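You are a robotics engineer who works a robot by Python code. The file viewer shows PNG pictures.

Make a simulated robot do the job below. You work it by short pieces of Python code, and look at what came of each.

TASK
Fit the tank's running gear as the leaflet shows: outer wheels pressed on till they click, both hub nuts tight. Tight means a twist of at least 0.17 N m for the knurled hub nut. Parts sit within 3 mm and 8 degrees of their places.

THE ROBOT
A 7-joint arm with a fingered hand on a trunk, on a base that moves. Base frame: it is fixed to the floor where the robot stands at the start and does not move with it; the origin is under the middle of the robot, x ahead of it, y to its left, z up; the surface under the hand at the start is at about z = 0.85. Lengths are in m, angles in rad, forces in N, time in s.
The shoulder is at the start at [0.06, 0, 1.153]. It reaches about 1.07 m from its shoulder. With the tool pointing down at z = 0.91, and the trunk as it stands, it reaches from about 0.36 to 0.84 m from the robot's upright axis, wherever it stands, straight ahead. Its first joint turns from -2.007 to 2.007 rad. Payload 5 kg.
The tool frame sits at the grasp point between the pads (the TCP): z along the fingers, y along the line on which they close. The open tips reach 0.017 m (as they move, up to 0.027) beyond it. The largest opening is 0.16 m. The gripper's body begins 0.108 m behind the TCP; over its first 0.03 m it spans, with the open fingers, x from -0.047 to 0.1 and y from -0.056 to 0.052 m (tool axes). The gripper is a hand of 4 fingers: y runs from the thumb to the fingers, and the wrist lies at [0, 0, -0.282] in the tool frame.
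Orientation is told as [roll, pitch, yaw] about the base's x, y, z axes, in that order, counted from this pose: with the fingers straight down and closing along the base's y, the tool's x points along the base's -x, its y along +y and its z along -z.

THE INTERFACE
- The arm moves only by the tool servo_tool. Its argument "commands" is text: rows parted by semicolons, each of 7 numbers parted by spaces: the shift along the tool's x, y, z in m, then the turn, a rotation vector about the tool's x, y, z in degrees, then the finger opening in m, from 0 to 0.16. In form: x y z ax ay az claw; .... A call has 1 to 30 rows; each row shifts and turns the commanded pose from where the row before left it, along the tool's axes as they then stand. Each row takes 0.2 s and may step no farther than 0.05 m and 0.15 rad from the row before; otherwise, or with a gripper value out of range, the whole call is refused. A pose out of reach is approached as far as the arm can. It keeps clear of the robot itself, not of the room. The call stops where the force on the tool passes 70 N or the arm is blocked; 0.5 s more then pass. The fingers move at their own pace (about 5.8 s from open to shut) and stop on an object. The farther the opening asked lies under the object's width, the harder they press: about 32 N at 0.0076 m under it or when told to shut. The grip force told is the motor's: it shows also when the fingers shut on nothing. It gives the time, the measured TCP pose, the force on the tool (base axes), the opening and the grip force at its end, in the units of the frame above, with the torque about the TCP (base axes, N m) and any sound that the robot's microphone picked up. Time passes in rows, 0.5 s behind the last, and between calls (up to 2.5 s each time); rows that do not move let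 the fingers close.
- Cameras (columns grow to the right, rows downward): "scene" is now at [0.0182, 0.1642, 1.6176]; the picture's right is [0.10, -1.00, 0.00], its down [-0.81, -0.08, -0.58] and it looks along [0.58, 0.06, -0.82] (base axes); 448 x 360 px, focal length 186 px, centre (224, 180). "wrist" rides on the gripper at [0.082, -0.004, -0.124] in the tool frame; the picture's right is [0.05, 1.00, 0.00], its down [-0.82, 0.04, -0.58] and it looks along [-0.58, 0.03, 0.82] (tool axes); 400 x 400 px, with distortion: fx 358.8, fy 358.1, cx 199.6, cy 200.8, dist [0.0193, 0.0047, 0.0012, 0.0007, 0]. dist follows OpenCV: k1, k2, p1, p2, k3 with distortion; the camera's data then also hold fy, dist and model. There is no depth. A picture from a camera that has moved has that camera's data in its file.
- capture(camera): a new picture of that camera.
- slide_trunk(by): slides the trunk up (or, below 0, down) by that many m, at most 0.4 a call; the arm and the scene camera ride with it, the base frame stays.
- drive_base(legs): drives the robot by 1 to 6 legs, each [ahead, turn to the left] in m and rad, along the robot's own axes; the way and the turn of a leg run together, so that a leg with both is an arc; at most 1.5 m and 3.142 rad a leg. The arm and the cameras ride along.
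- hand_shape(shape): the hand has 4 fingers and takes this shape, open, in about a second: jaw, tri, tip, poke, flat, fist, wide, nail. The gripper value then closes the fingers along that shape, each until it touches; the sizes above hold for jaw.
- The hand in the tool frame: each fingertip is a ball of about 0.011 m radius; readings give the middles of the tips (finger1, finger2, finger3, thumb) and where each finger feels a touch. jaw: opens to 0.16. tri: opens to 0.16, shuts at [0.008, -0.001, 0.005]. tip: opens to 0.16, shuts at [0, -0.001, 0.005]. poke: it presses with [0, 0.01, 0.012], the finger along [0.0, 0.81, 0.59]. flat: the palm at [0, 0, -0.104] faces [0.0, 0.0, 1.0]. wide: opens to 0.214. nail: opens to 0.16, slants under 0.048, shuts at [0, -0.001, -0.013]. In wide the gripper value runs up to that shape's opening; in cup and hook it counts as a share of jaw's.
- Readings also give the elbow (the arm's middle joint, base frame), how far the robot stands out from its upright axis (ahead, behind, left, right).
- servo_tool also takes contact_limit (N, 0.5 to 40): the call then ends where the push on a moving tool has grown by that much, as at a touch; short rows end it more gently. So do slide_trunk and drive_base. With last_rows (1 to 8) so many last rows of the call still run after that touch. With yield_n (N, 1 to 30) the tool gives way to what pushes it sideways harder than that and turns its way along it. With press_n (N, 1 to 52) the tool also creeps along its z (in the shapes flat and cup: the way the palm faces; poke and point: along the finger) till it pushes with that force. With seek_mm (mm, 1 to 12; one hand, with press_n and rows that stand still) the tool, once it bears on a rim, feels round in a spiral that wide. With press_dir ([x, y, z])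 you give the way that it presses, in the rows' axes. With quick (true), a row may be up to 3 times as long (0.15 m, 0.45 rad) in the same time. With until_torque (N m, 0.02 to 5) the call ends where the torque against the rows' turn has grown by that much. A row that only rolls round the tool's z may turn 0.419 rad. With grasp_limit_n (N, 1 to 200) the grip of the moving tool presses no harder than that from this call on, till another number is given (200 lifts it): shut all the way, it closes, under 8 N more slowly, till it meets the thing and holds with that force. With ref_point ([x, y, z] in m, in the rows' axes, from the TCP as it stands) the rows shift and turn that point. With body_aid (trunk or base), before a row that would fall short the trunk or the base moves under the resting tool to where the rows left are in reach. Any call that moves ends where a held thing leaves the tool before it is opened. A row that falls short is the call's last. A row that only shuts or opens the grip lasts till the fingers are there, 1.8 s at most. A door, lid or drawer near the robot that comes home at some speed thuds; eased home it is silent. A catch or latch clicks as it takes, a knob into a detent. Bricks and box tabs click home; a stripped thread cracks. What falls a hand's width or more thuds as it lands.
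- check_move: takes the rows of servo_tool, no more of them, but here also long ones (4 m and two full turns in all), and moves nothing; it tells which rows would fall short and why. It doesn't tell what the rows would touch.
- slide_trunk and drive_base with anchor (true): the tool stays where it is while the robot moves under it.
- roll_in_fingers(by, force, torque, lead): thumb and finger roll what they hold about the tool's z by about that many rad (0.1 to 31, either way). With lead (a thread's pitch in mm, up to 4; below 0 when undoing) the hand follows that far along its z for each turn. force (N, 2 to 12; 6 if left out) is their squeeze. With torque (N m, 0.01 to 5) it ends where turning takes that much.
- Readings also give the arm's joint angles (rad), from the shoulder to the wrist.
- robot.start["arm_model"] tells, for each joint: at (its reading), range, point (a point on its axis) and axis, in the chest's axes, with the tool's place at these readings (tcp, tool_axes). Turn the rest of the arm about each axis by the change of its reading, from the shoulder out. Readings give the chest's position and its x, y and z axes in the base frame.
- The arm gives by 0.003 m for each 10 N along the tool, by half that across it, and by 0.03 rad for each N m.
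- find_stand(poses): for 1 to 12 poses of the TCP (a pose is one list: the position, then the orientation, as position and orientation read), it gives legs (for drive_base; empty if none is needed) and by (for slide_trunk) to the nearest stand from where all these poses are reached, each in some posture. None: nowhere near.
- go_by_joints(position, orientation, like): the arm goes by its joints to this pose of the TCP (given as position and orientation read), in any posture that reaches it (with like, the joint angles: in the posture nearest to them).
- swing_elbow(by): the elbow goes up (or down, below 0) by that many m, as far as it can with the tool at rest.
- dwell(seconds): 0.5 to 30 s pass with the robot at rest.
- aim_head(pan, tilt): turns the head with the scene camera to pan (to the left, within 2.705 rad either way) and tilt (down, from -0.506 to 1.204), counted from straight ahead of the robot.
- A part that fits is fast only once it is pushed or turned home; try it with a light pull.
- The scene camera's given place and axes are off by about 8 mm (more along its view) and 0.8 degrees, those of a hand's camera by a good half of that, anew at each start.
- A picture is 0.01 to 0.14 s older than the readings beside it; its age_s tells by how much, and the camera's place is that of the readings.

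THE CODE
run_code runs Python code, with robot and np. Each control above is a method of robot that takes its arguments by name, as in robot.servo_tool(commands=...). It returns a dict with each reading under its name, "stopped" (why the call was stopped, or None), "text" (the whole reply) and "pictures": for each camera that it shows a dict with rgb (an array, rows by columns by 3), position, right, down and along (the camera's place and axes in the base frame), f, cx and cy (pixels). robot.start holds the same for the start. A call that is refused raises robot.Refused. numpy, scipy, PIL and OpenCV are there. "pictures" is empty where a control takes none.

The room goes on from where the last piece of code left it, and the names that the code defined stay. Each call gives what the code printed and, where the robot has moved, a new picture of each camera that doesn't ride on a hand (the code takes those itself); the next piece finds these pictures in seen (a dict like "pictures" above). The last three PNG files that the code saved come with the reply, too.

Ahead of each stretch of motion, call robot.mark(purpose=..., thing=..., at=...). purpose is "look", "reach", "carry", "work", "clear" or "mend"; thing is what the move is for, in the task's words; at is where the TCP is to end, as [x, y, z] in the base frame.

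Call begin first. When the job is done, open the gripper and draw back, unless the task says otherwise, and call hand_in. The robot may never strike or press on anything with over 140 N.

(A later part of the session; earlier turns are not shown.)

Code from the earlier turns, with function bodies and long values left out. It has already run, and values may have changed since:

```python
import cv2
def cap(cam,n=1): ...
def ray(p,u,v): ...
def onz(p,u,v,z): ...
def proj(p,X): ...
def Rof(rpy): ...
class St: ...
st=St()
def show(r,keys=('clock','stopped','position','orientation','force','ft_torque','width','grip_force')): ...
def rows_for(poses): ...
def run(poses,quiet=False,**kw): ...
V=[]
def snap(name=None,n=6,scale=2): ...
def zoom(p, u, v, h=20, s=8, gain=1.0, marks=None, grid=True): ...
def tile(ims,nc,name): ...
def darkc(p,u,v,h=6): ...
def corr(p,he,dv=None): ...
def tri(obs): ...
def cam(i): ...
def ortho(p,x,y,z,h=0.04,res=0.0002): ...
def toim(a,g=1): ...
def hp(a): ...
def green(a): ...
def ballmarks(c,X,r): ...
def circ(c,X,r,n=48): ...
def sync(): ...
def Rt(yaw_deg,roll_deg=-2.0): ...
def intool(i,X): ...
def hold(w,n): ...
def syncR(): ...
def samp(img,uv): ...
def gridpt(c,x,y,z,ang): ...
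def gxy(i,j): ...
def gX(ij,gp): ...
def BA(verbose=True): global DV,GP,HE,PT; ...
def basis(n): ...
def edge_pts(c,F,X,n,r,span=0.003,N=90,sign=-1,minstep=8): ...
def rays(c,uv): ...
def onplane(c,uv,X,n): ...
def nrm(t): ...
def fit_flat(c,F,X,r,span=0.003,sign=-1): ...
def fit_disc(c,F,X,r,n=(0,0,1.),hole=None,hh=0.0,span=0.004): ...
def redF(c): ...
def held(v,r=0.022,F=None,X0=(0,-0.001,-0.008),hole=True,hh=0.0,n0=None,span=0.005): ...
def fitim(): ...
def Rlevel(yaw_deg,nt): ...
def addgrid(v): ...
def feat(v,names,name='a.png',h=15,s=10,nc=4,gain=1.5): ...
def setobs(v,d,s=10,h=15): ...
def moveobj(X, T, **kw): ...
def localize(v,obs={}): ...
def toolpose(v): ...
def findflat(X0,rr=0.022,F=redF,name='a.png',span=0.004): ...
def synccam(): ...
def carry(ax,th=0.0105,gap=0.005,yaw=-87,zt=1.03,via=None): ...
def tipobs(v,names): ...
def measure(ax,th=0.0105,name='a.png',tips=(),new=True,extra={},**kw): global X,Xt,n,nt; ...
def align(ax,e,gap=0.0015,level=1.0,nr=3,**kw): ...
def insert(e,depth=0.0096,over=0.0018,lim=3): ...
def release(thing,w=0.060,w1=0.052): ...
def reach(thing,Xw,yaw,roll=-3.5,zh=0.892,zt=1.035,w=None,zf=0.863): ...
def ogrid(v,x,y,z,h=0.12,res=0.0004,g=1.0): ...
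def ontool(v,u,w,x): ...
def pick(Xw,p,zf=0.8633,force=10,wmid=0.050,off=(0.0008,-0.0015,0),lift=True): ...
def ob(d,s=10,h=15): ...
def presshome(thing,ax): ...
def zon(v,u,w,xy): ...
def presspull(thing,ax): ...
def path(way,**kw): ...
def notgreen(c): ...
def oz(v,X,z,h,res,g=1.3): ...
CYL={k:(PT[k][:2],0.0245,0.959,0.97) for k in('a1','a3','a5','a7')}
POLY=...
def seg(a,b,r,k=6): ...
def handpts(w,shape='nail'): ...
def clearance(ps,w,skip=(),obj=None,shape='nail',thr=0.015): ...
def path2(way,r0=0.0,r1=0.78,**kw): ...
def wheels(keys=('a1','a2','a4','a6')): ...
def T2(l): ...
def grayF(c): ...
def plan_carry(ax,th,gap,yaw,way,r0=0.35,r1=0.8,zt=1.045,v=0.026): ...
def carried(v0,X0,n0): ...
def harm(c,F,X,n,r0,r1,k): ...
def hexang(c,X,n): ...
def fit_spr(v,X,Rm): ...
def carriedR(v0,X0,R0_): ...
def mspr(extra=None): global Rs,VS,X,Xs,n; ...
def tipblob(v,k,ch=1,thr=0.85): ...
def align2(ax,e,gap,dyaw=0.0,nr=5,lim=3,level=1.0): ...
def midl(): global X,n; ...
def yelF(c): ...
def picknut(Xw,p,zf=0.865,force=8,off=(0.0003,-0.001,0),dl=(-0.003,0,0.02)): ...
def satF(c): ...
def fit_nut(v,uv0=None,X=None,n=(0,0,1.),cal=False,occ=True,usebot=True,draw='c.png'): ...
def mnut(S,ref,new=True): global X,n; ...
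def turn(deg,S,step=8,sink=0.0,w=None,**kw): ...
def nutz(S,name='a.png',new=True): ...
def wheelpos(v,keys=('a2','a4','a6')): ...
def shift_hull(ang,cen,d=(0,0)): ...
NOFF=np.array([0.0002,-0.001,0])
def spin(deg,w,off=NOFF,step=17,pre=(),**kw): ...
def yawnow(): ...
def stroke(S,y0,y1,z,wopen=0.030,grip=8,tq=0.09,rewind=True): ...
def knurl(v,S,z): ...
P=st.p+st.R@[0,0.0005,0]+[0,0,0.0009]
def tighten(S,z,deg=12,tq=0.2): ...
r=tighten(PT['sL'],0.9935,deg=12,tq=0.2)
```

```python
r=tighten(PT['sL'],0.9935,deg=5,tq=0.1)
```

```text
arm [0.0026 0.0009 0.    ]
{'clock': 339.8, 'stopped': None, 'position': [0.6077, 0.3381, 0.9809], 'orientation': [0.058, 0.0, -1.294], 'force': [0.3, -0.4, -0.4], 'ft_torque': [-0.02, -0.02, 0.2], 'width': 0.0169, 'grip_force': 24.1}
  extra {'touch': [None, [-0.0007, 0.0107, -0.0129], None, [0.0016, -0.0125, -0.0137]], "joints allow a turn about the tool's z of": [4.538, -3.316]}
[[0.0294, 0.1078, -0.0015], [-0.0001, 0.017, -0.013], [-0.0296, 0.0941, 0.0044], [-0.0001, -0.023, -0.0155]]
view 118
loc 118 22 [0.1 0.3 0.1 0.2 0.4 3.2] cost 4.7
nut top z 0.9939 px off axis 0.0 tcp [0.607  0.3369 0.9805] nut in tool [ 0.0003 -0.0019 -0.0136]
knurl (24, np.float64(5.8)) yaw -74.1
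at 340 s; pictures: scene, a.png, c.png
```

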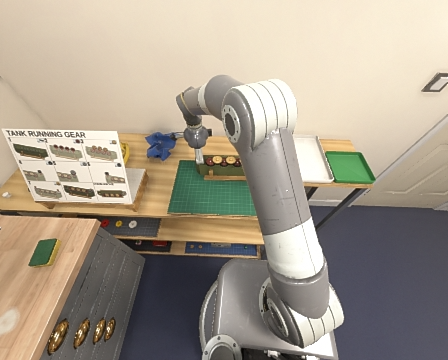

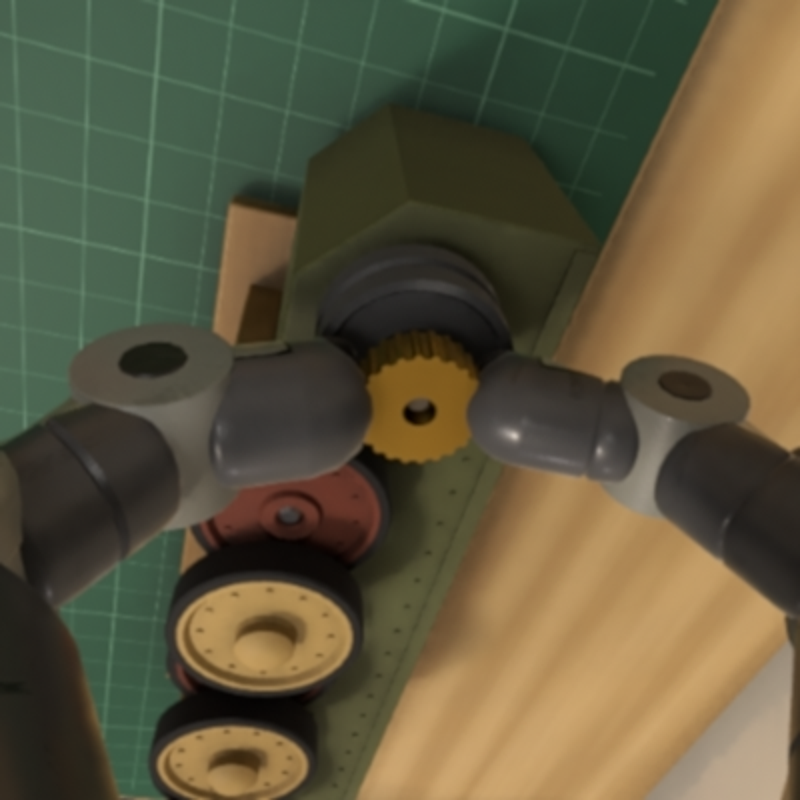

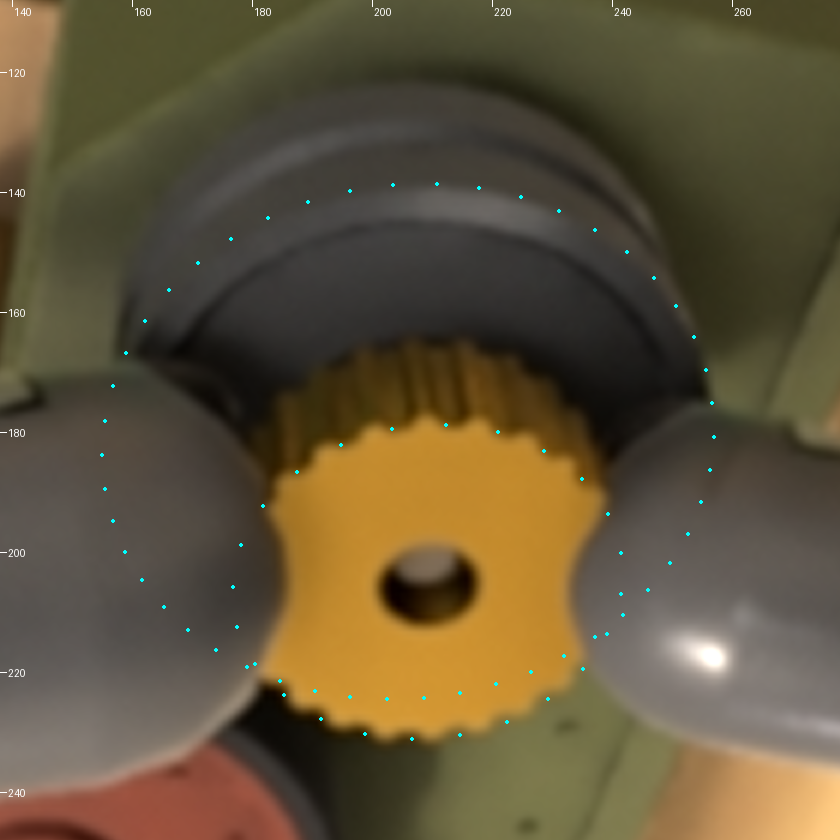

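```python
r=tighten(PT['sL'],0.9935,deg=10,tq=0.09)
```

```text
arm [0.0026 0.0005 0.    ]
{'clock': 340.8, 'stopped': None, 'position': [0.6078, 0.3378, 0.9809], 'orientation': [0.058, 0.0, -1.472], 'force': [-1.2, -1.7, 0.1], 'ft_torque': [0.04, 0.01, 0.26], 'width': 0.0169, 'grip_force': 24.3}
  extra {'touch': [None, [-0.0009, 0.0099, -0.0136], None, [0.0009, -0.0135, -0.0146]], "joints allow a turn about the tool's z of": [4.363, -3.491]}
[[0.0294, 0.1078, -0.0015], [-0.0001, 0.017, -0.013], [-0.0296, 0.0941, 0.0044], [-0.0001, -0.023, -0.0155]]
view 119
loc 119 37 [ 0.2  0.  -0.6  1.7  0.1  4.2] cost 9.6
nut top z 0.994 px off axis 0.2 tcp [0.607  0.3364 0.9808] nut in tool [ 0.0003 -0.0018 -0.0134]
knurl (24, np.float64(12.6)) yaw -84.3
at 341 s; pictures: scene, a.png, c.png
```

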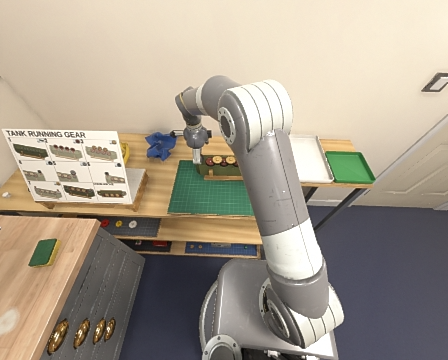

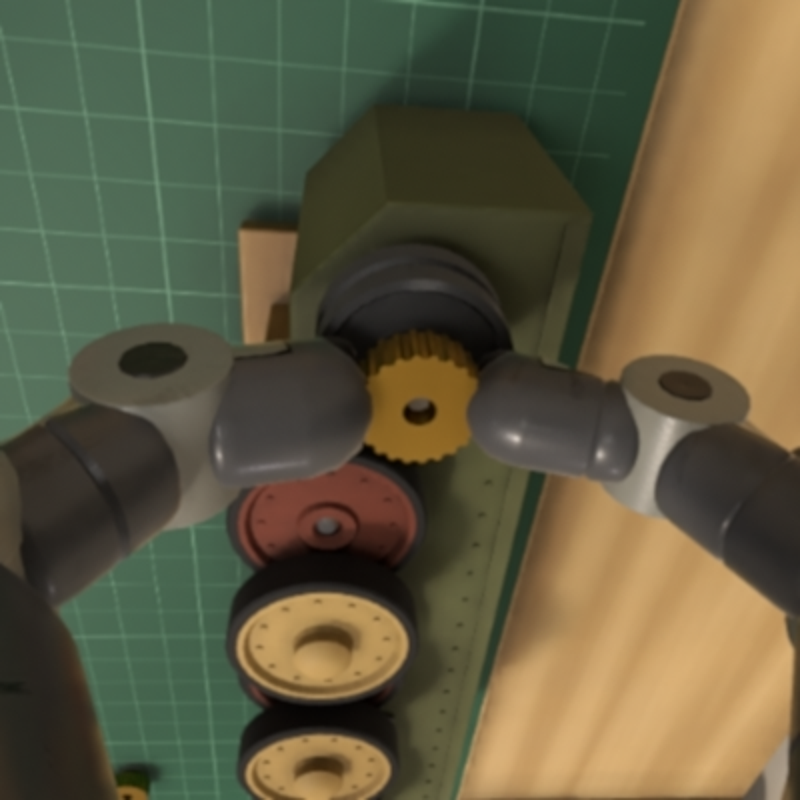

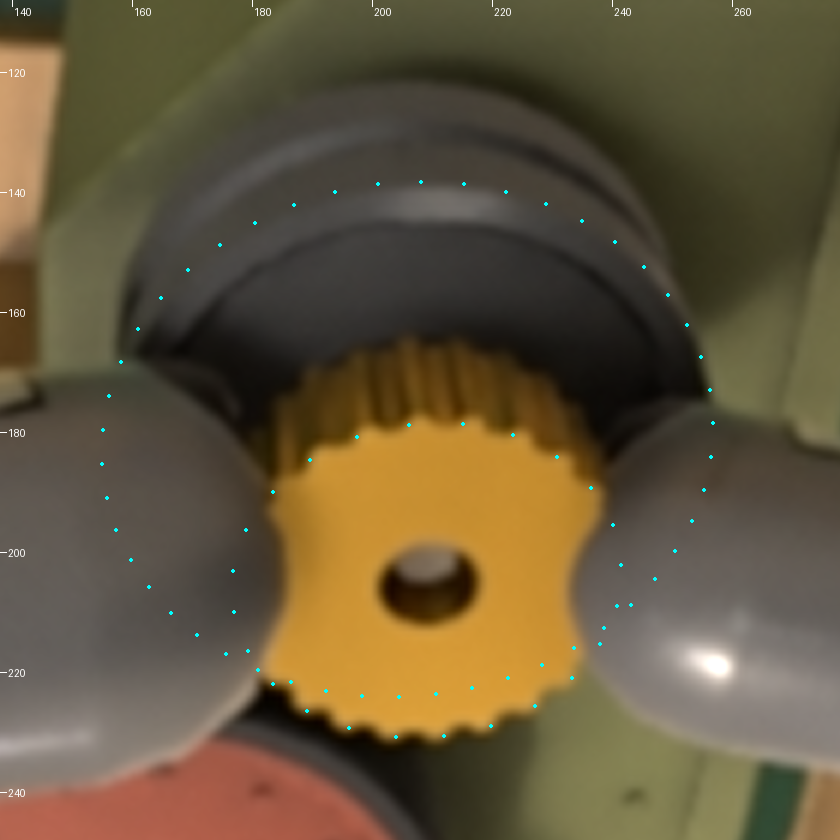

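```python
sync(); robot.mark(purpose='clear',thing='hub nut, idler side',at=[0.607,0.337,1.005])
r=run([(st.p.copy(),st.R,0.036),(st.p+[0,0,0.004],st.R,0.036),(st.p+[0,0,0.014],st.R,0.036),(st.p+[0,0,0.026],st.R,0.036)])
snap('b.png'); localize(-1); print('knurl after release',knurl(-1,PT['sL'],0.9935)); wheelpos(-1,('a2','a4'))
CYL['nutL']=(PT['sL'][:2],0.0125,0.98,0.994)
sync(); syncR(); PT['n2']=np.array([0.5037,-0.0524,0.8724]); R=Rt(-10,-3.5); T=PT['n2']-R@np.array([0.0003,-0.001,0]); T[2]=0.90
ps=path2([[0.603,0.33,1.05],[0.505,-0.04,1.04],T],R=R,w=0.036,v=0.036,blend=0.06,r0=0.05,r1=0.6)
if clearance(ps,0.036,skip=('n2','nutL','sL'))>0.008:
    robot.mark(purpose='reach',thing='hub nut, sprocket side',at=[0.504,-0.051,0.866])
    r=run(ps); print(r['fingertips']); Xw,p,R=findflat(PT['n2'],rr=0.012,span=0.003)
```

```text
{'clock': 343.0, 'stopped': None, 'position': [0.6064, 0.337, 1.0071], 'orientation': [0.058, 0.001, -1.476], 'force': [0.4, 0.0, 0.0], 'ft_torque': [-0.02, 0.0, 0.0], 'width': 0.0361, 'grip_force': 0.1}
  extra {"joints allow a turn about the tool's z of": [4.363, -3.491]}
view 120
loc 120 49 [-0.3 -0.6 -0.8  2.2  0.1  0.8] cost 8.9
knurl after release (24, np.float64(12.2))
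-1 a2 3D [0.2 0.5 0.7] on plane [ 0.3 -0.3] 22.25
-1 a4 3D [0.3 0.7 0.8] on plane [ 0.3 -0.5] 22.36
clearance {'postR': (0.014, 17, [-0.03, 0.125, -0.015])}
{'clock': 347.3, 'stopped': None, 'position': [0.5029, -0.0511, 0.9006], 'orientation': [0.062, -0.003, -0.177], 'force': [0.1, 0.5, -0.6], 'ft_torque': [0.01, -0.01, -0.01], 'width': 0.0361, 'grip_force': 0.0}
  extra {"joints allow a turn about the tool's z of": [6.283, -1.92]}
[[0.0304, 0.1208, -0.0121], [0.0001, 0.0292, -0.0121], [-0.0302, 0.1244, -0.0147], [0.0005, -0.0305, -0.0133]]
view 121
loc 121 45 [ 0.4 -0.2 -0.7 -0.6  0.9  0.6] cost 12.8
part [ 0.5037 -0.0525  0.8724] r 0.0118 tcp [ 0.503  -0.0504  0.9007]
at 347 s; pictures: scene, b.png, a.png
```

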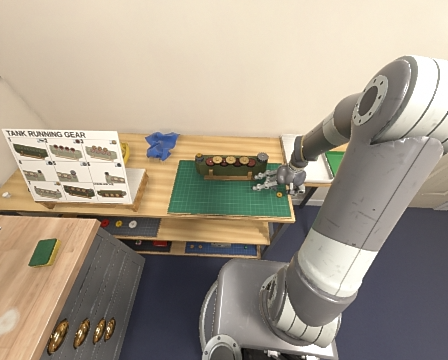

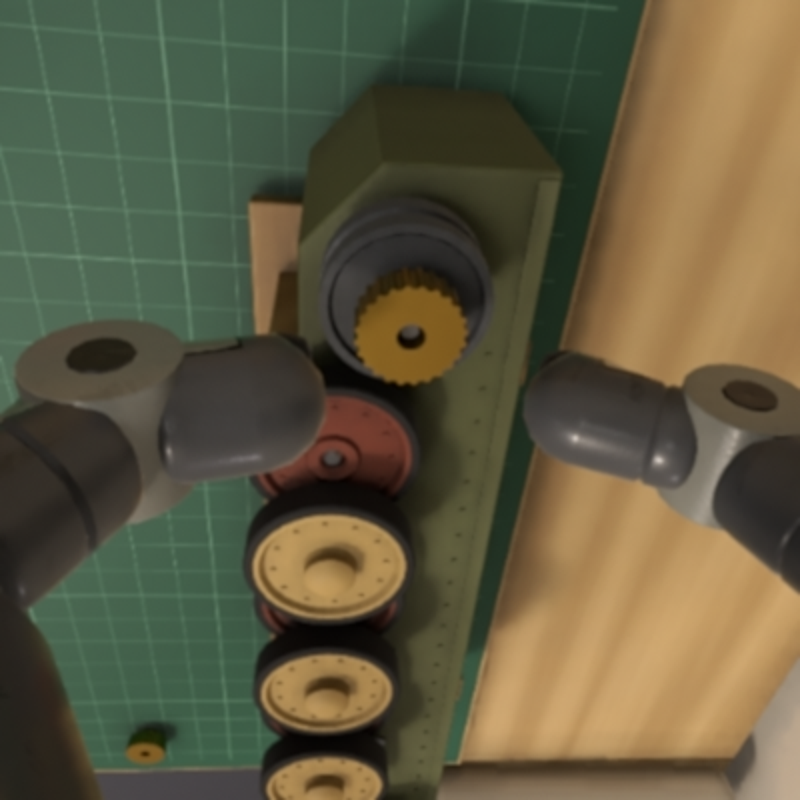

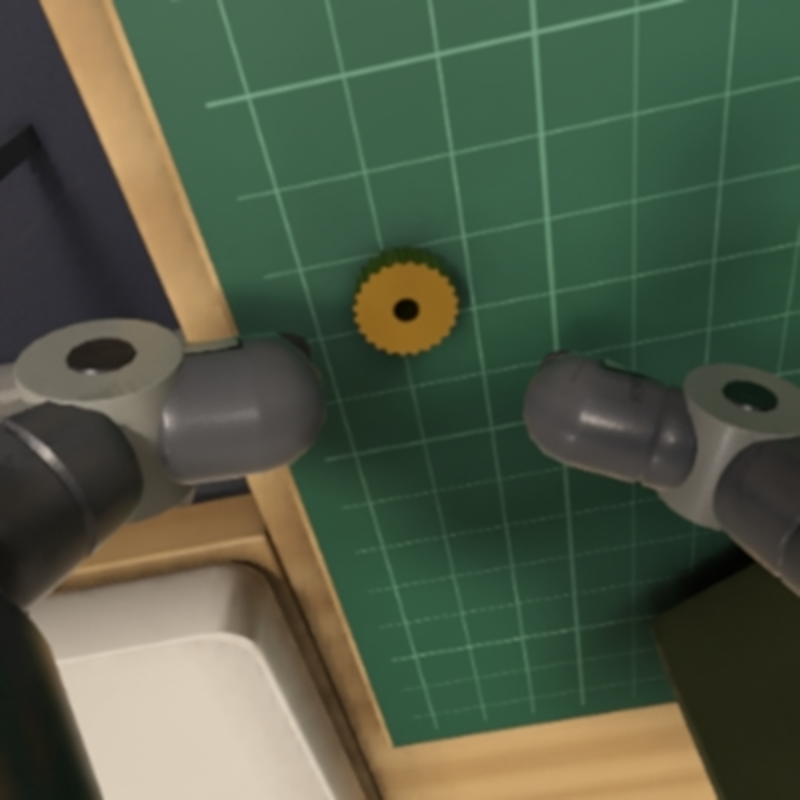

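```python
if picknut(Xw,p,zf=0.8655,dl=(0,0,0.02)):
    X,n=fit_nut(-1,(210,194)); Xn,nn,VN=X.copy(),n.copy(),len(V)-1; H0=np.array(darkc(V[VN],*proj(cam(-1),X)[0],11))
```

```text
{'clock': 349.3, 'stopped': None, 'position': [0.5044, -0.0533, 0.8651], 'orientation': [0.062, -0.001, -0.177], 'force': [0.9, 0.2, -0.2], 'ft_torque': [0.06, 0.0, -0.03], 'width': 0.0361, 'grip_force': 0.1}
  extra {"joints allow a turn about the tool's z of": [6.283, -1.92]}
[[0.0304, 0.1208, -0.0121], [0.0001, 0.0292, -0.0121], [-0.0302, 0.1244, -0.0147], [0.0005, -0.0305, -0.0133]]
view 122
loc 122 39 [ 1.3 -0.5  0.4 -0.7 -0.4  1.8] cost 18.1
part [ 0.5036 -0.0525  0.8724] r 0.0117 tcp [ 0.5048 -0.052   0.8655]
nut in tool [ 0.001  -0.0006 -0.002 ]
{'clock': 351.6, 'stopped': None, 'position': [0.5044, -0.0531, 0.8662], 'orientation': [0.062, -0.003, -0.177], 'force': [0.0, 0.1, 1.8], 'ft_torque': [-0.02, -0.03, -0.01], 'width': 0.0172, 'grip_force': 4.8}
  extra {'mean force': [0.26, 0.32, 1.57], 'touch': [None, [-0.0005, 0.01, -0.0064], None, [0.0013, -0.0127, -0.0078]], "joints allow a turn about the tool's z of": [6.283, -1.92]}
[[0.0302, 0.1137, -0.0056], [-0.0005, 0.017, -0.0122], [-0.0298, 0.1115, -0.0047], [0.0003, -0.0229, -0.0138]]
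{'clock': 352.9, 'stopped': None, 'position': [0.504, -0.0527, 0.8845], 'orientation': [0.062, -0.003, -0.177], 'force': [-0.7, 0.3, -1.4], 'ft_torque': [0.0, -0.02, 0.01], 'width': 0.0139, 'grip_force': 8.0}
  extra {'touch': [None, [0.0, 0.0101, -0.0018], None, [-0.0011, -0.0134, -0.0034]], "joints allow a turn about the tool's z of": [6.283, -1.92]}
[[0.0301, 0.0996, 0.0017], [-0.0003, 0.0162, -0.011], [-0.03, 0.1083, -0.0021], [-0.0005, -0.0218, -0.0134]]
view 123
loc 123 38 [ 1.2  0.8 -0.8  0.1  1.  -0.9] cost 16.4
nut -1 [ 0.5043 -0.0544  0.8873] lean [-1.2  0.1] tool [-0.0005 -0.0023 -0.0027] [1.1 3.3] {'top': 111, 'hole': 36, 'bot': 71}
at 353 s; pictures: scene, b.png, a.png, c.png
```

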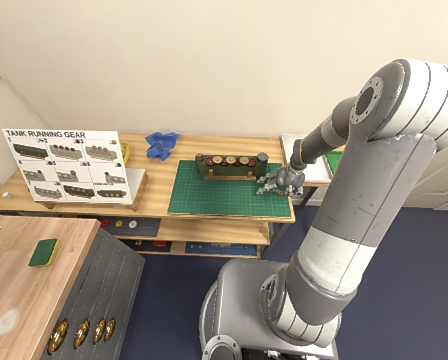

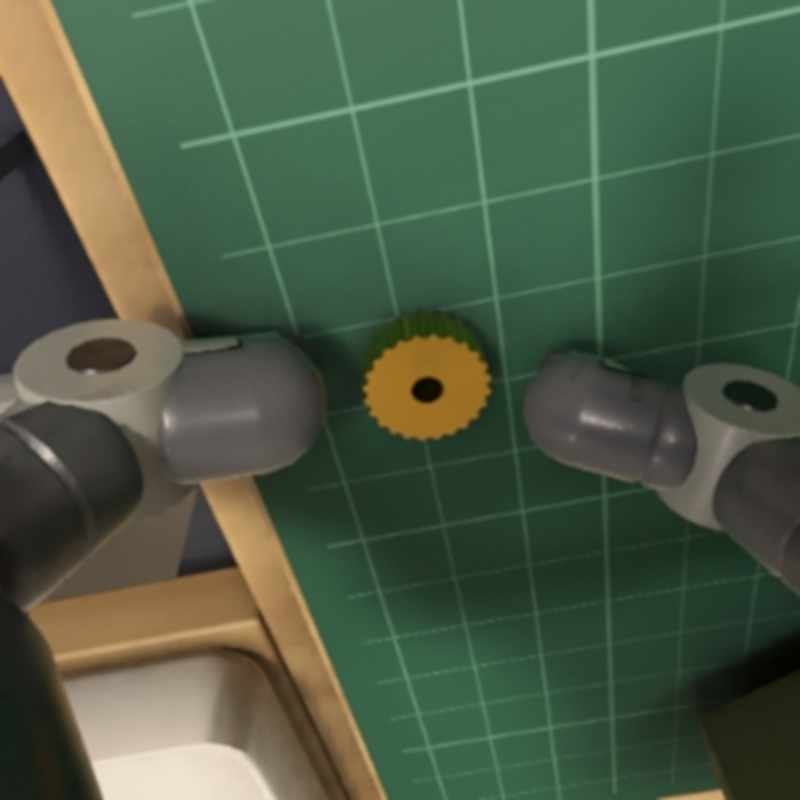

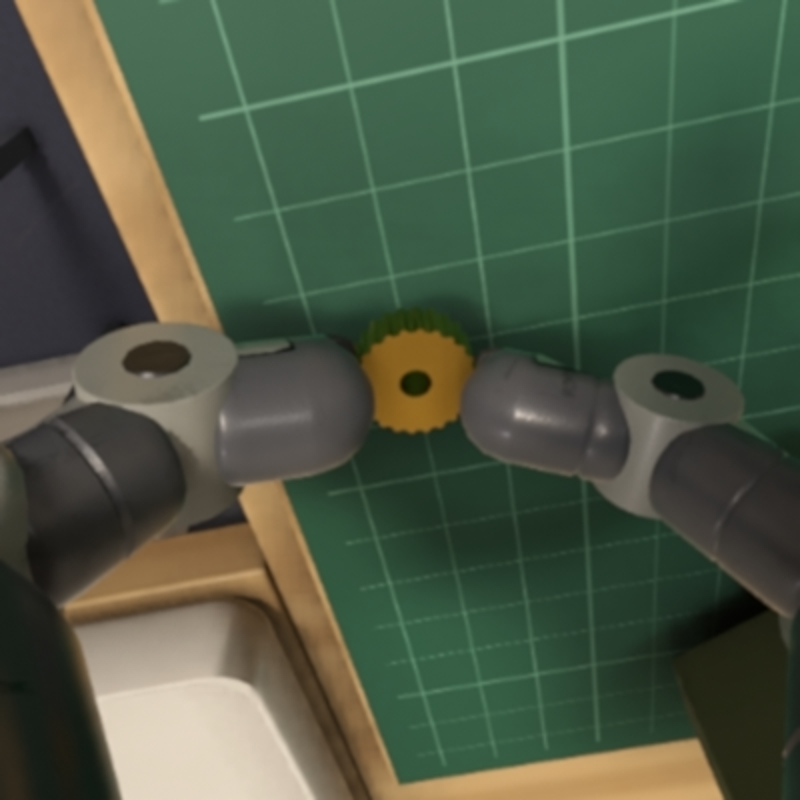

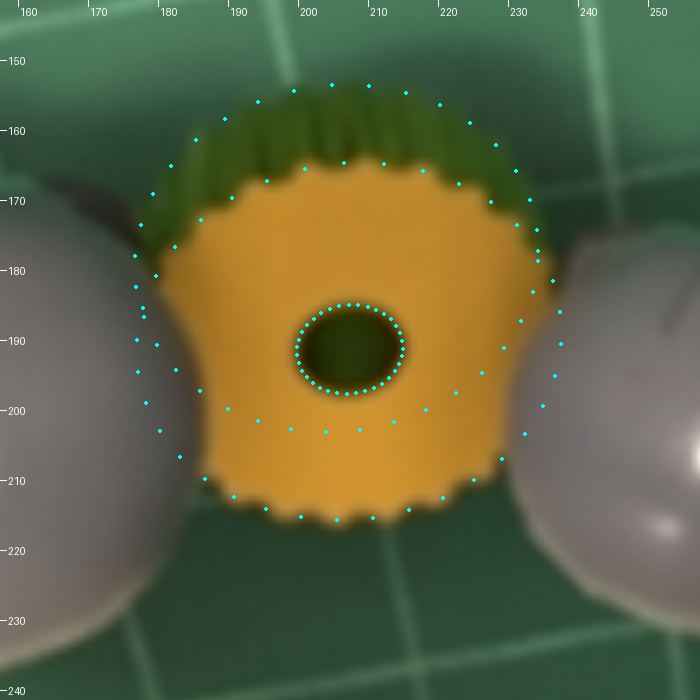

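```python
CYL.pop('n2',None)
print(st.last["joints allow a turn about the tool's z of"], st.last['joint angles'])
print({k:CYL[k] for k in ('sR','spr','spacer','a7','a6')})
S=PT['sR']
ps=plan_carry(S,0.013,0.005,-30,[[0.505,-0.052,1.045]])
print(len(ps)); 
for p_,R_,w_ in ps: print(p_.round(4))
clearance(ps,0.018,skip=('sR',),obj=(0.012,0.01))
print(robot.check_move(commands=rows_for(ps))['text'])
# sector
for z in (0.9826,):
  for w in (0.018,0.032):
    for yaw in range(0,-361,-15):
        R_=Rt(yaw,-3.5); 
        H,Rr=handpts(w,'nail'); P=np.r_[S[:2],z]+H@R_.T
        best=(9,None)
        for k,o in list(CYL.items())+list(POLY.items()):
            if k in('sR','spr'): continue
            if len(o)==4: dx=np.linalg.norm(P[:,:2]-o[0],axis=1)-o[1]
            else: dx=-np.array([cv2.pointPolygonTest(o[0]*1000,(float(a*1000),float(b*1000)),True) for a,b in P[:,:2]])/1000
            dz=np.maximum(o[-2]-P[:,2],P[:,2]-o[-1]); d=(np.hypot(np.maximum(dx,0),np.maximum(dz,0))-Rr).min()
            if d<best[0]: best=(round(float(d),4),k)
        print(w,yaw,best,end=' | ')
    print()
```

```text
[6.283, -1.92] [0.267, 0.466, 0.124, 2.135, -0.15, 0.625, -1.717]
{'sR': (array([0.63574619, 0.04073912]), 0.004, 0.956, 0.993), 'spr': (array([0.63574619, 0.04073912]), 0.028, 0.964, 0.9825), 'spacer': (array([0.63574619, 0.04073912]), 0.019, 0.955, 0.9645), 'a7': (array([0.6059588, 0.0953846]), 0.0245, 0.959, 0.97), 'a6': (array([0.60390352, 0.12631666]), 0.0245, 0.971, 0.983)}
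17
[ 0.5043 -0.0519  0.8884]
[ 0.5044 -0.0519  0.8992]
[ 0.5044 -0.0519  0.9172]
[ 0.5045 -0.0519  0.9417]
[ 0.5047 -0.0519  0.9662]
[ 0.5048 -0.052   0.9907]
[ 0.5055 -0.0515  1.0151]
[ 0.5145 -0.0451  1.0364]
[ 0.5328 -0.0319  1.0446]
[ 0.5526 -0.0176  1.045 ]
[ 0.5724 -0.0032  1.045 ]
[0.5923 0.0111 1.045 ]
[0.6121 0.0255 1.0447]
[0.6311 0.0392 1.0385]
[0.6365 0.0431 1.0228]
[0.6365 0.0431 1.012 ]
[0.6365 0.0431 1.0084]
clearance {'postR': (0.0142, 1, [-0.03, 0.125, -0.015])}
every row is in reach
fingertips at the last pose, as now bent (base frame): [[0.66, 0.144, 1.012], [0.644, 0.057, 1.02], [0.716, 0.121, 1.016], [0.625, 0.023, 1.021]]
0.018 0 (-0.0126, 'a6') | 0.018 -15 (-0.0066, 'a6') | 0.018 -30 (0.0145, 'hull') | 0.018 -45 (0.0165, 'spacer') | 0.018 -60 (0.0165, 'spacer') | 0.018 -75 (0.0165, 'spacer') | 0.018 -90 (0.0165, 'spacer') | 0.018 -105 (0.0165, 'spacer') | 0.018 -120 (0.015, 'a7') | 0.018 -135 (0.0136, 'a7') | 0.018 -150 (0.0113, 'a6') | 0.018 -165 (0.0106, 'a6') | 0.018 -180 (0.0144, 'a7') | 0.018 -195 (0.0165, 'spacer') | 0.018 -210 (0.0165, 'spacer') | 0.018 -225 (0.0165, 'spacer') | 0.018 -240 (0.0165, 'spacer') | 0.018 -255 (0.0165, 'spacer') | 0.018 -270 (0.0165, 'spacer') | 0.018 -285 (0.0165, 'spacer') | 0.018 -300 (0.0, 'a6') | 0.018 -315 (-0.0126, 'a6') | 0.018 -330 (-0.0126, 'a6') | 0.018 -345 (-0.0126, 'a6') | 0.018 -360 (-0.0126, 'a6') | 
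0.032 0 (-0.0126, 'a6') | 0.032 -15 (-0.0066, 'a6') | 0.032 -30 (0.0145, 'hull') | 0.032 -45 (0.0177, 'spacer') | 0.032 -60 (0.0177, 'spacer') | 0.032 -75 (0.0177, 'spacer') | 0.032 -90 (0.0177, 'spacer') | 0.032 -105 (0.0177, 'spacer') | 0.032 -120 (0.0144, 'a7') | 0.032 -135 (0.0124, 'a7') | 0.032 -150 (0.0061, 'a6') | 0.032 -165 (0.0053, 'a6') | 0.032 -180 (0.0104, 'a6') | 0.032 -195 (0.0177, 'spacer') | 0.032 -210 (0.0177, 'spacer') | 0.032 -225 (0.0177, 'spacer') | 0.032 -240 (0.0177, 'spacer') | 0.032 -255 (0.0177, 'spacer') | 0.032 -270 (0.0177, 'spacer') | 0.032 -285 (0.0177, 'spacer') | 0.032 -300 (0.0, 'a6') | 0.032 -315 (-0.0126, 'a6') | 0.032 -330 (-0.0126, 'a6') | 0.032 -345 (-0.0126, 'a6') | 0.032 -360 (-0.0126, 'a6') |
at 353 s; pictures: scene
```

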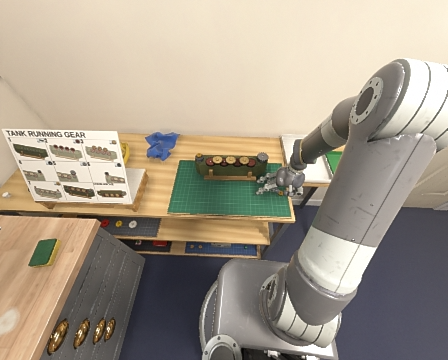

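```python
robot.mark(purpose='carry',thing='hub nut, sprocket side',at=[0.6365,0.0431,0.9995])
r=run(ps)
e=mnut(S,'a7')
```

```text
{'clock': 356.7, 'stopped': None, 'position': [0.6358, 0.042, 1.0088], 'orientation': [0.057, 0.022, -0.521], 'force': [0.4, 0.5, -0.3], 'ft_torque': [0.0, -0.02, 0.0], 'width': 0.0139, 'grip_force': 7.6}
  extra {'touch': [None, [-0.0001, 0.0101, -0.0012], None, [-0.0003, -0.0137, -0.0035]], "joints allow a turn about the tool's z of": [6.109, -2.094]}
view 124
loc 124 22 [-0.3 -0.2 -0.3 -0.1  0.3 -0.7] cost 3.5
a7 resid 1.8 -1.1
loc 124 22 [-0.2 -0.9 -0.8  2.4  0.5 -0.9] cost 7.1
nut [0.6351 0.0405 1.0109] hole shift px [-0.1 -0. ] bottom - tip mm [-0.7 -0.1  4.9]
at 357 s; pictures: scene, a.png, c.png
```

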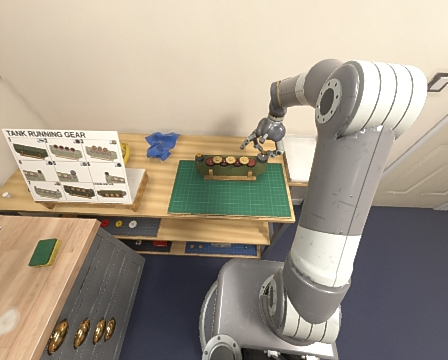

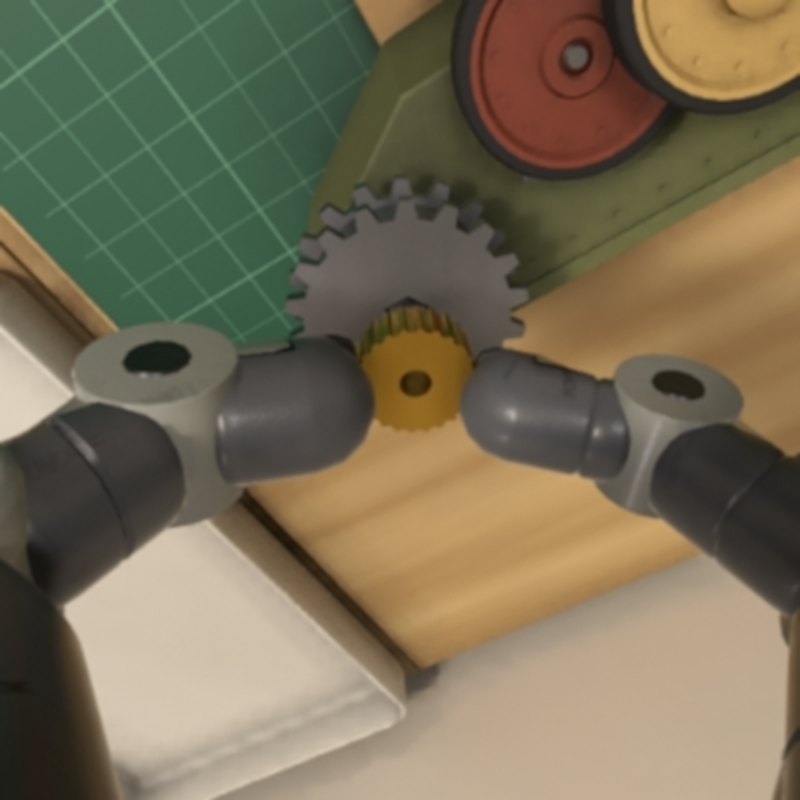

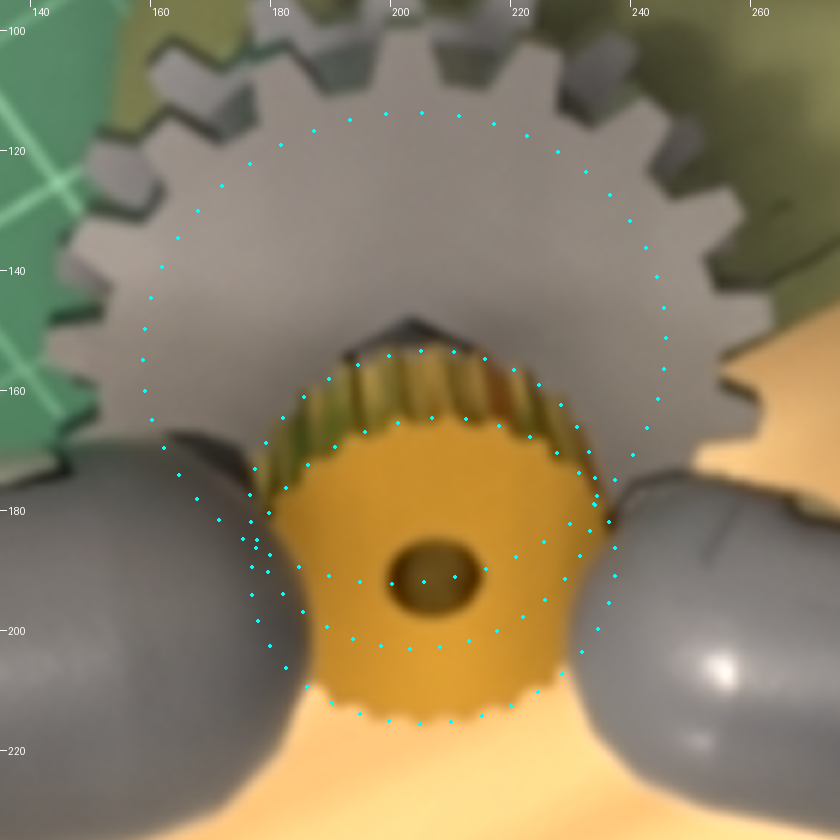

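```python
from PIL import Image
c=cam(-1)
g=np.linspace(-0.035,0.035,700); GX,GY=np.meshgrid(g,g)
P=np.stack([S[0]-GY,S[1]-GX,0*GX+0.9822],-1).reshape(-1,3)
uv=proj(c,P).reshape(700,700,2).astype(np.float32)
im=cv2.remap(c['rgb'],uv[...,0],uv[...,1],cv2.INTER_CUBIC); im=np.clip(im*1.6,0,255).astype(np.uint8)
for rr in (0.0275,0.0225): cv2.circle(im,(350,350),int(rr*10000),(0,255,255),1)
Image.fromarray(im).save('b.png')
```

```text
at 357 s; pictures: b.png
```

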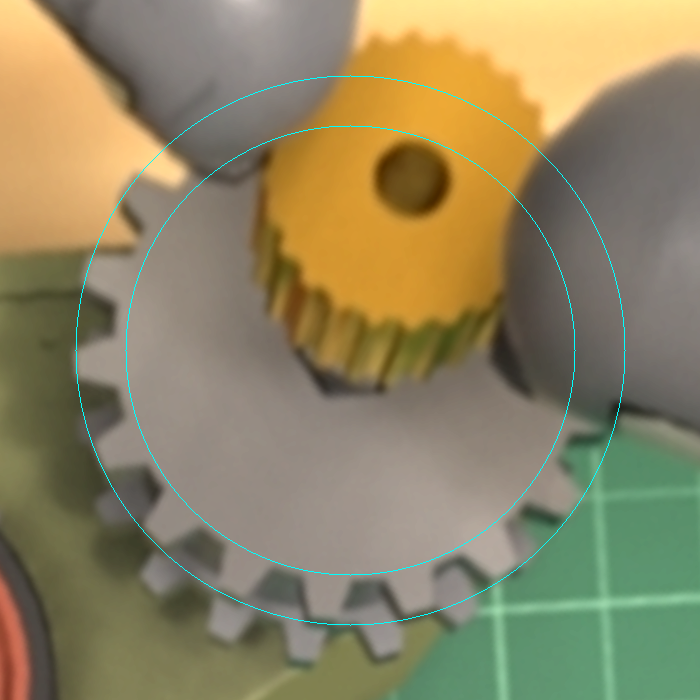

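```python
P0=st.p+[0.0008,0.0002,0]
ps=[(P0+[0,0,-d],st.R,0.0) for d in (0.002,0.0035,0.0045,0.0055,0.0065,0.0075,0.0085,0.0095,0.0105,0.0115,0.0125)]
r=run(ps,contact_limit=2.5)
e=mnut(S,'a7')
```

```text
{'clock': 359.5, 'stopped': "stopped in row 11: the force on the tool changed by as much as was asked; the commanded pose now lies on the row's line, as far along as the tool got", 'position': [0.6366, 0.0427, 0.9976], 'orientation': [0.057, 0.022, -0.52], 'force': [0.3, 0.4, 0.7], 'ft_torque': [-0.04, 0.01, -0.01], 'width': 0.0138, 'grip_force': 8.2}
  extra {'touch': [None, [-0.0002, 0.0102, -0.0022], None, [-0.0024, -0.0142, -0.0017]], "joints allow a turn about the tool's z of": [6.109, -2.094], 'stopped in row 11': "the force on the tool changed by as much as was asked; the commanded pose now lies on the row's line, as far along as the tool got"}
view 125
loc 125 21 [ 0.7 -0.7  0.1 -1.1 -0.9  1.3] cost 4.9
a7 resid 1.5 -1.6
loc 125 21 [ 1.  -1.3 -0.3  1.5  0.1  0.6] cost 8.1
nut [0.6359 0.0406 0.9998] hole shift px [-0.1 -0.1] bottom - tip mm [ 0.2 -0.  -6.1]
at 359 s; pictures: scene, a.png, c.png
```

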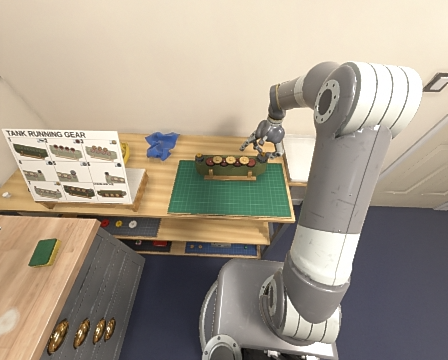

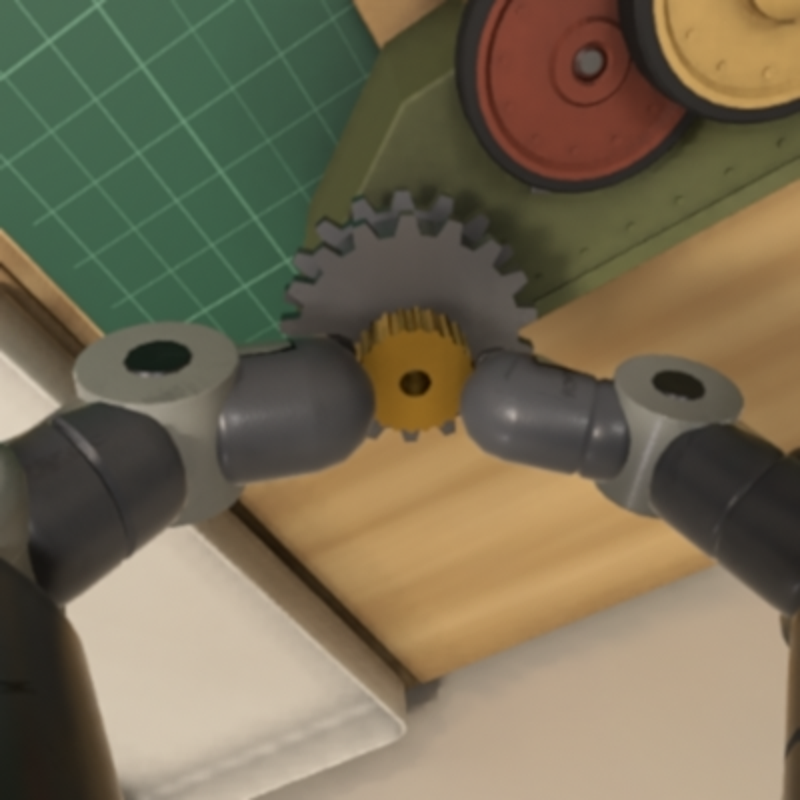

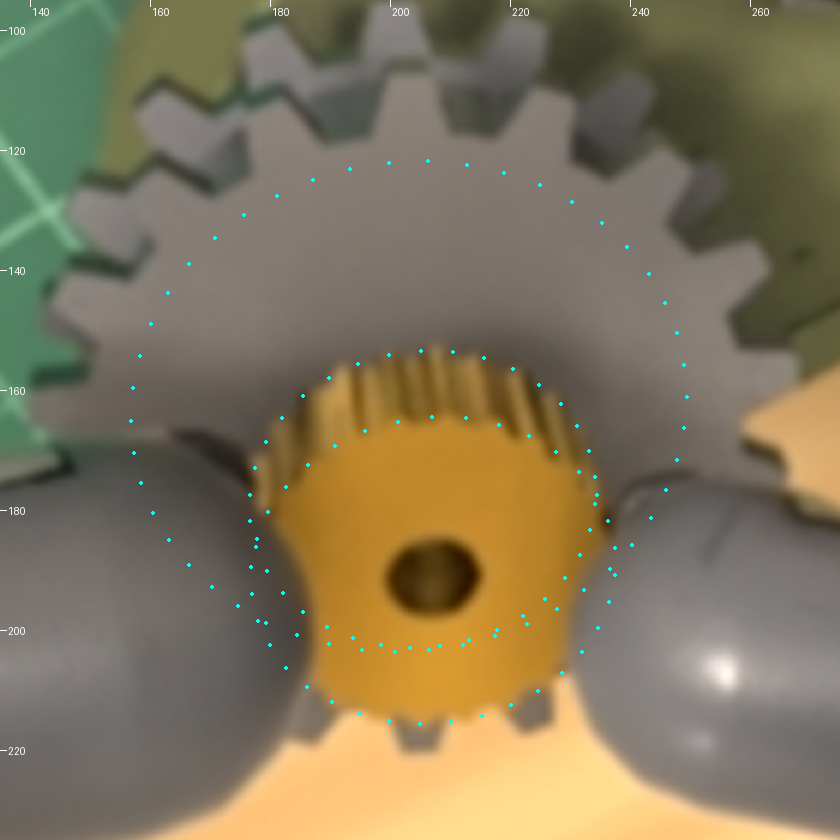

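```python
robot.mark(purpose='work',thing='hub nut, sprocket side',at=[0.6358,0.0407,0.9968])
Xc=X.copy()
ps=turn(-240,Xc,sink=0.0011)
clearance(ps,0.018,skip=('sR','spr'))
ck=robot.check_move(commands=rows_for(ps))['text']; print(ck)
if ck.startswith('every row'):
    r=run(ps,until_torque=0.15)
    if r['stopped']: syncR()
    nutz(S)
```

```text
arm [0.0008 0.0024 0.    ]
clearance {}
every row is in reach
fingertips at the last pose, as now bent (base frame): [[0.538, 0.011, 0.998], [0.617, 0.041, 1.009], [0.539, 0.071, 0.998], [0.656, 0.041, 1.009]]
{'clock': 365.9, 'stopped': None, 'position': [0.6346, 0.0397, 0.9968], 'orientation': [0.06, 0.02, 1.567], 'force': [0.4, -2.4, 0.9], 'ft_torque': [0.01, -0.04, -0.01], 'width': 0.0129, 'grip_force': 8.1}
  extra {'touch': [None, [-0.0032, 0.0093, -0.0019], None, [0.0005, -0.0136, -0.0012]], "joints allow a turn about the tool's z of": [1.745, -6.109]}
view 126
loc 126 62 [ 0.5  1.1  0.6  0.8  0.4 -1.2] cost 12.2
nut top z 0.9991 px off axis 1.7 tcp [0.6329 0.041  0.9975] nut in tool [ 0.0001 -0.0034 -0.0018]
at 366 s; pictures: scene, a.png, c.png
```

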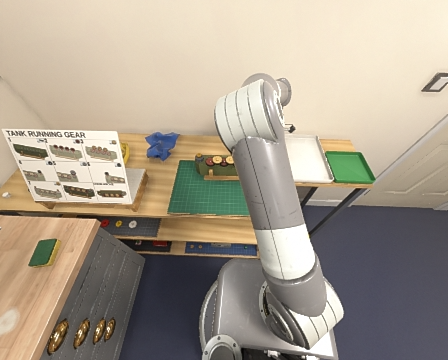

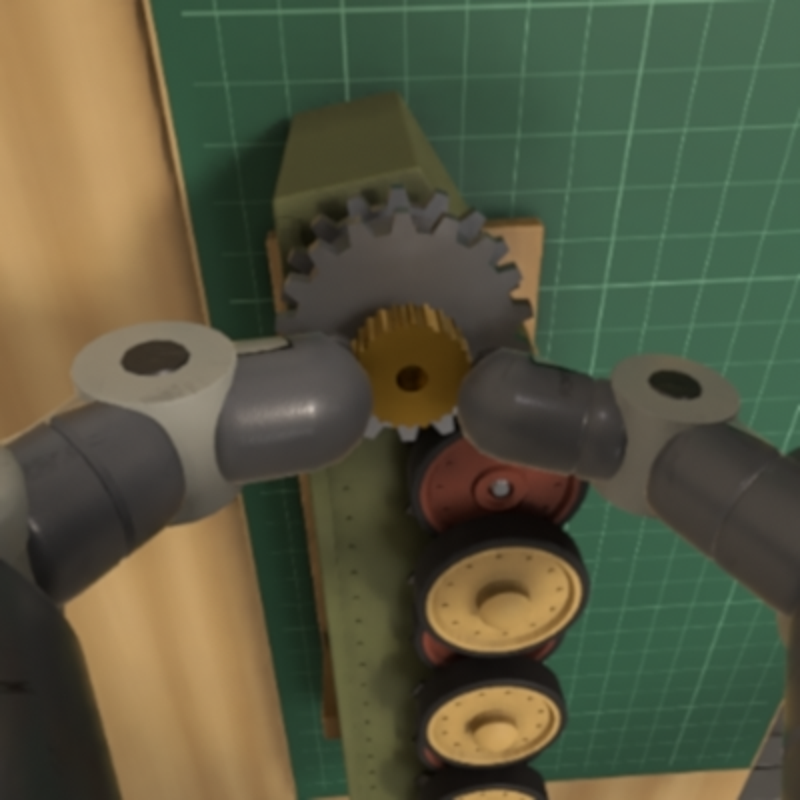

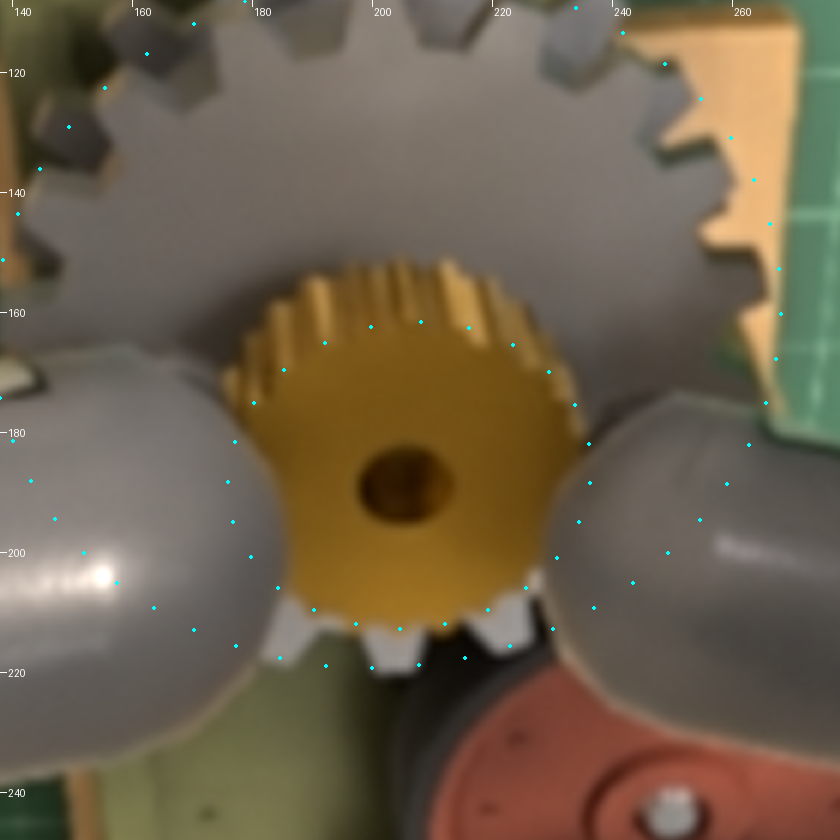

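```python
p,R=toolpose(-1); p=0.7*p+0.3*np.array(st.last['position'])
Rg=Rt(-262,0); tgt=np.r_[S[:2],0.9838]-Rg@NOFF; d=tgt-p; print(d, st.p, st.last['position'])
sync(); P=st.p.copy()
robot.mark(purpose='work',thing='hub nut, sprocket side',at=tgt.round(4).tolist())
Rm=Rt(-268,0)
ps=[(P,st.R,0.032),(P+d*[1,1,0.25],Rm,0.032),(P+d*[1,1,0.65],Rt(-265,0),0.032),(P+d,Rg,0.032)]
clearance(ps,0.032,skip=('sR','spr'))
r=run(ps,contact_limit=6)
nutz(S)
```

```text
[ 0.00130116  0.00021139 -0.01348588] [0.63330778 0.03982072 0.9965    ] [0.6346, 0.0397, 0.9968]
clearance {}
{'clock': 367.9, 'stopped': None, 'position': [0.6355, 0.0414, 0.9836], 'orientation': [0.003, -0.001, 1.712], 'force': [0.1, -0.7, 0.7], 'ft_torque': [-0.02, -0.05, -0.02], 'width': 0.0319, 'grip_force': 0.1}
  extra {"joints allow a turn about the tool's z of": [1.92, -6.109]}
view 127
loc 127 69 [-0.6  1.7  0.   0.7 -0.2 -0.6] cost 13.7
nut top z 0.9993 px off axis 1.8 tcp [0.6338 0.042  0.9839] nut in tool [ 0.0015 -0.0023 -0.0154]
at 368 s; pictures: scene, a.png, c.png
```

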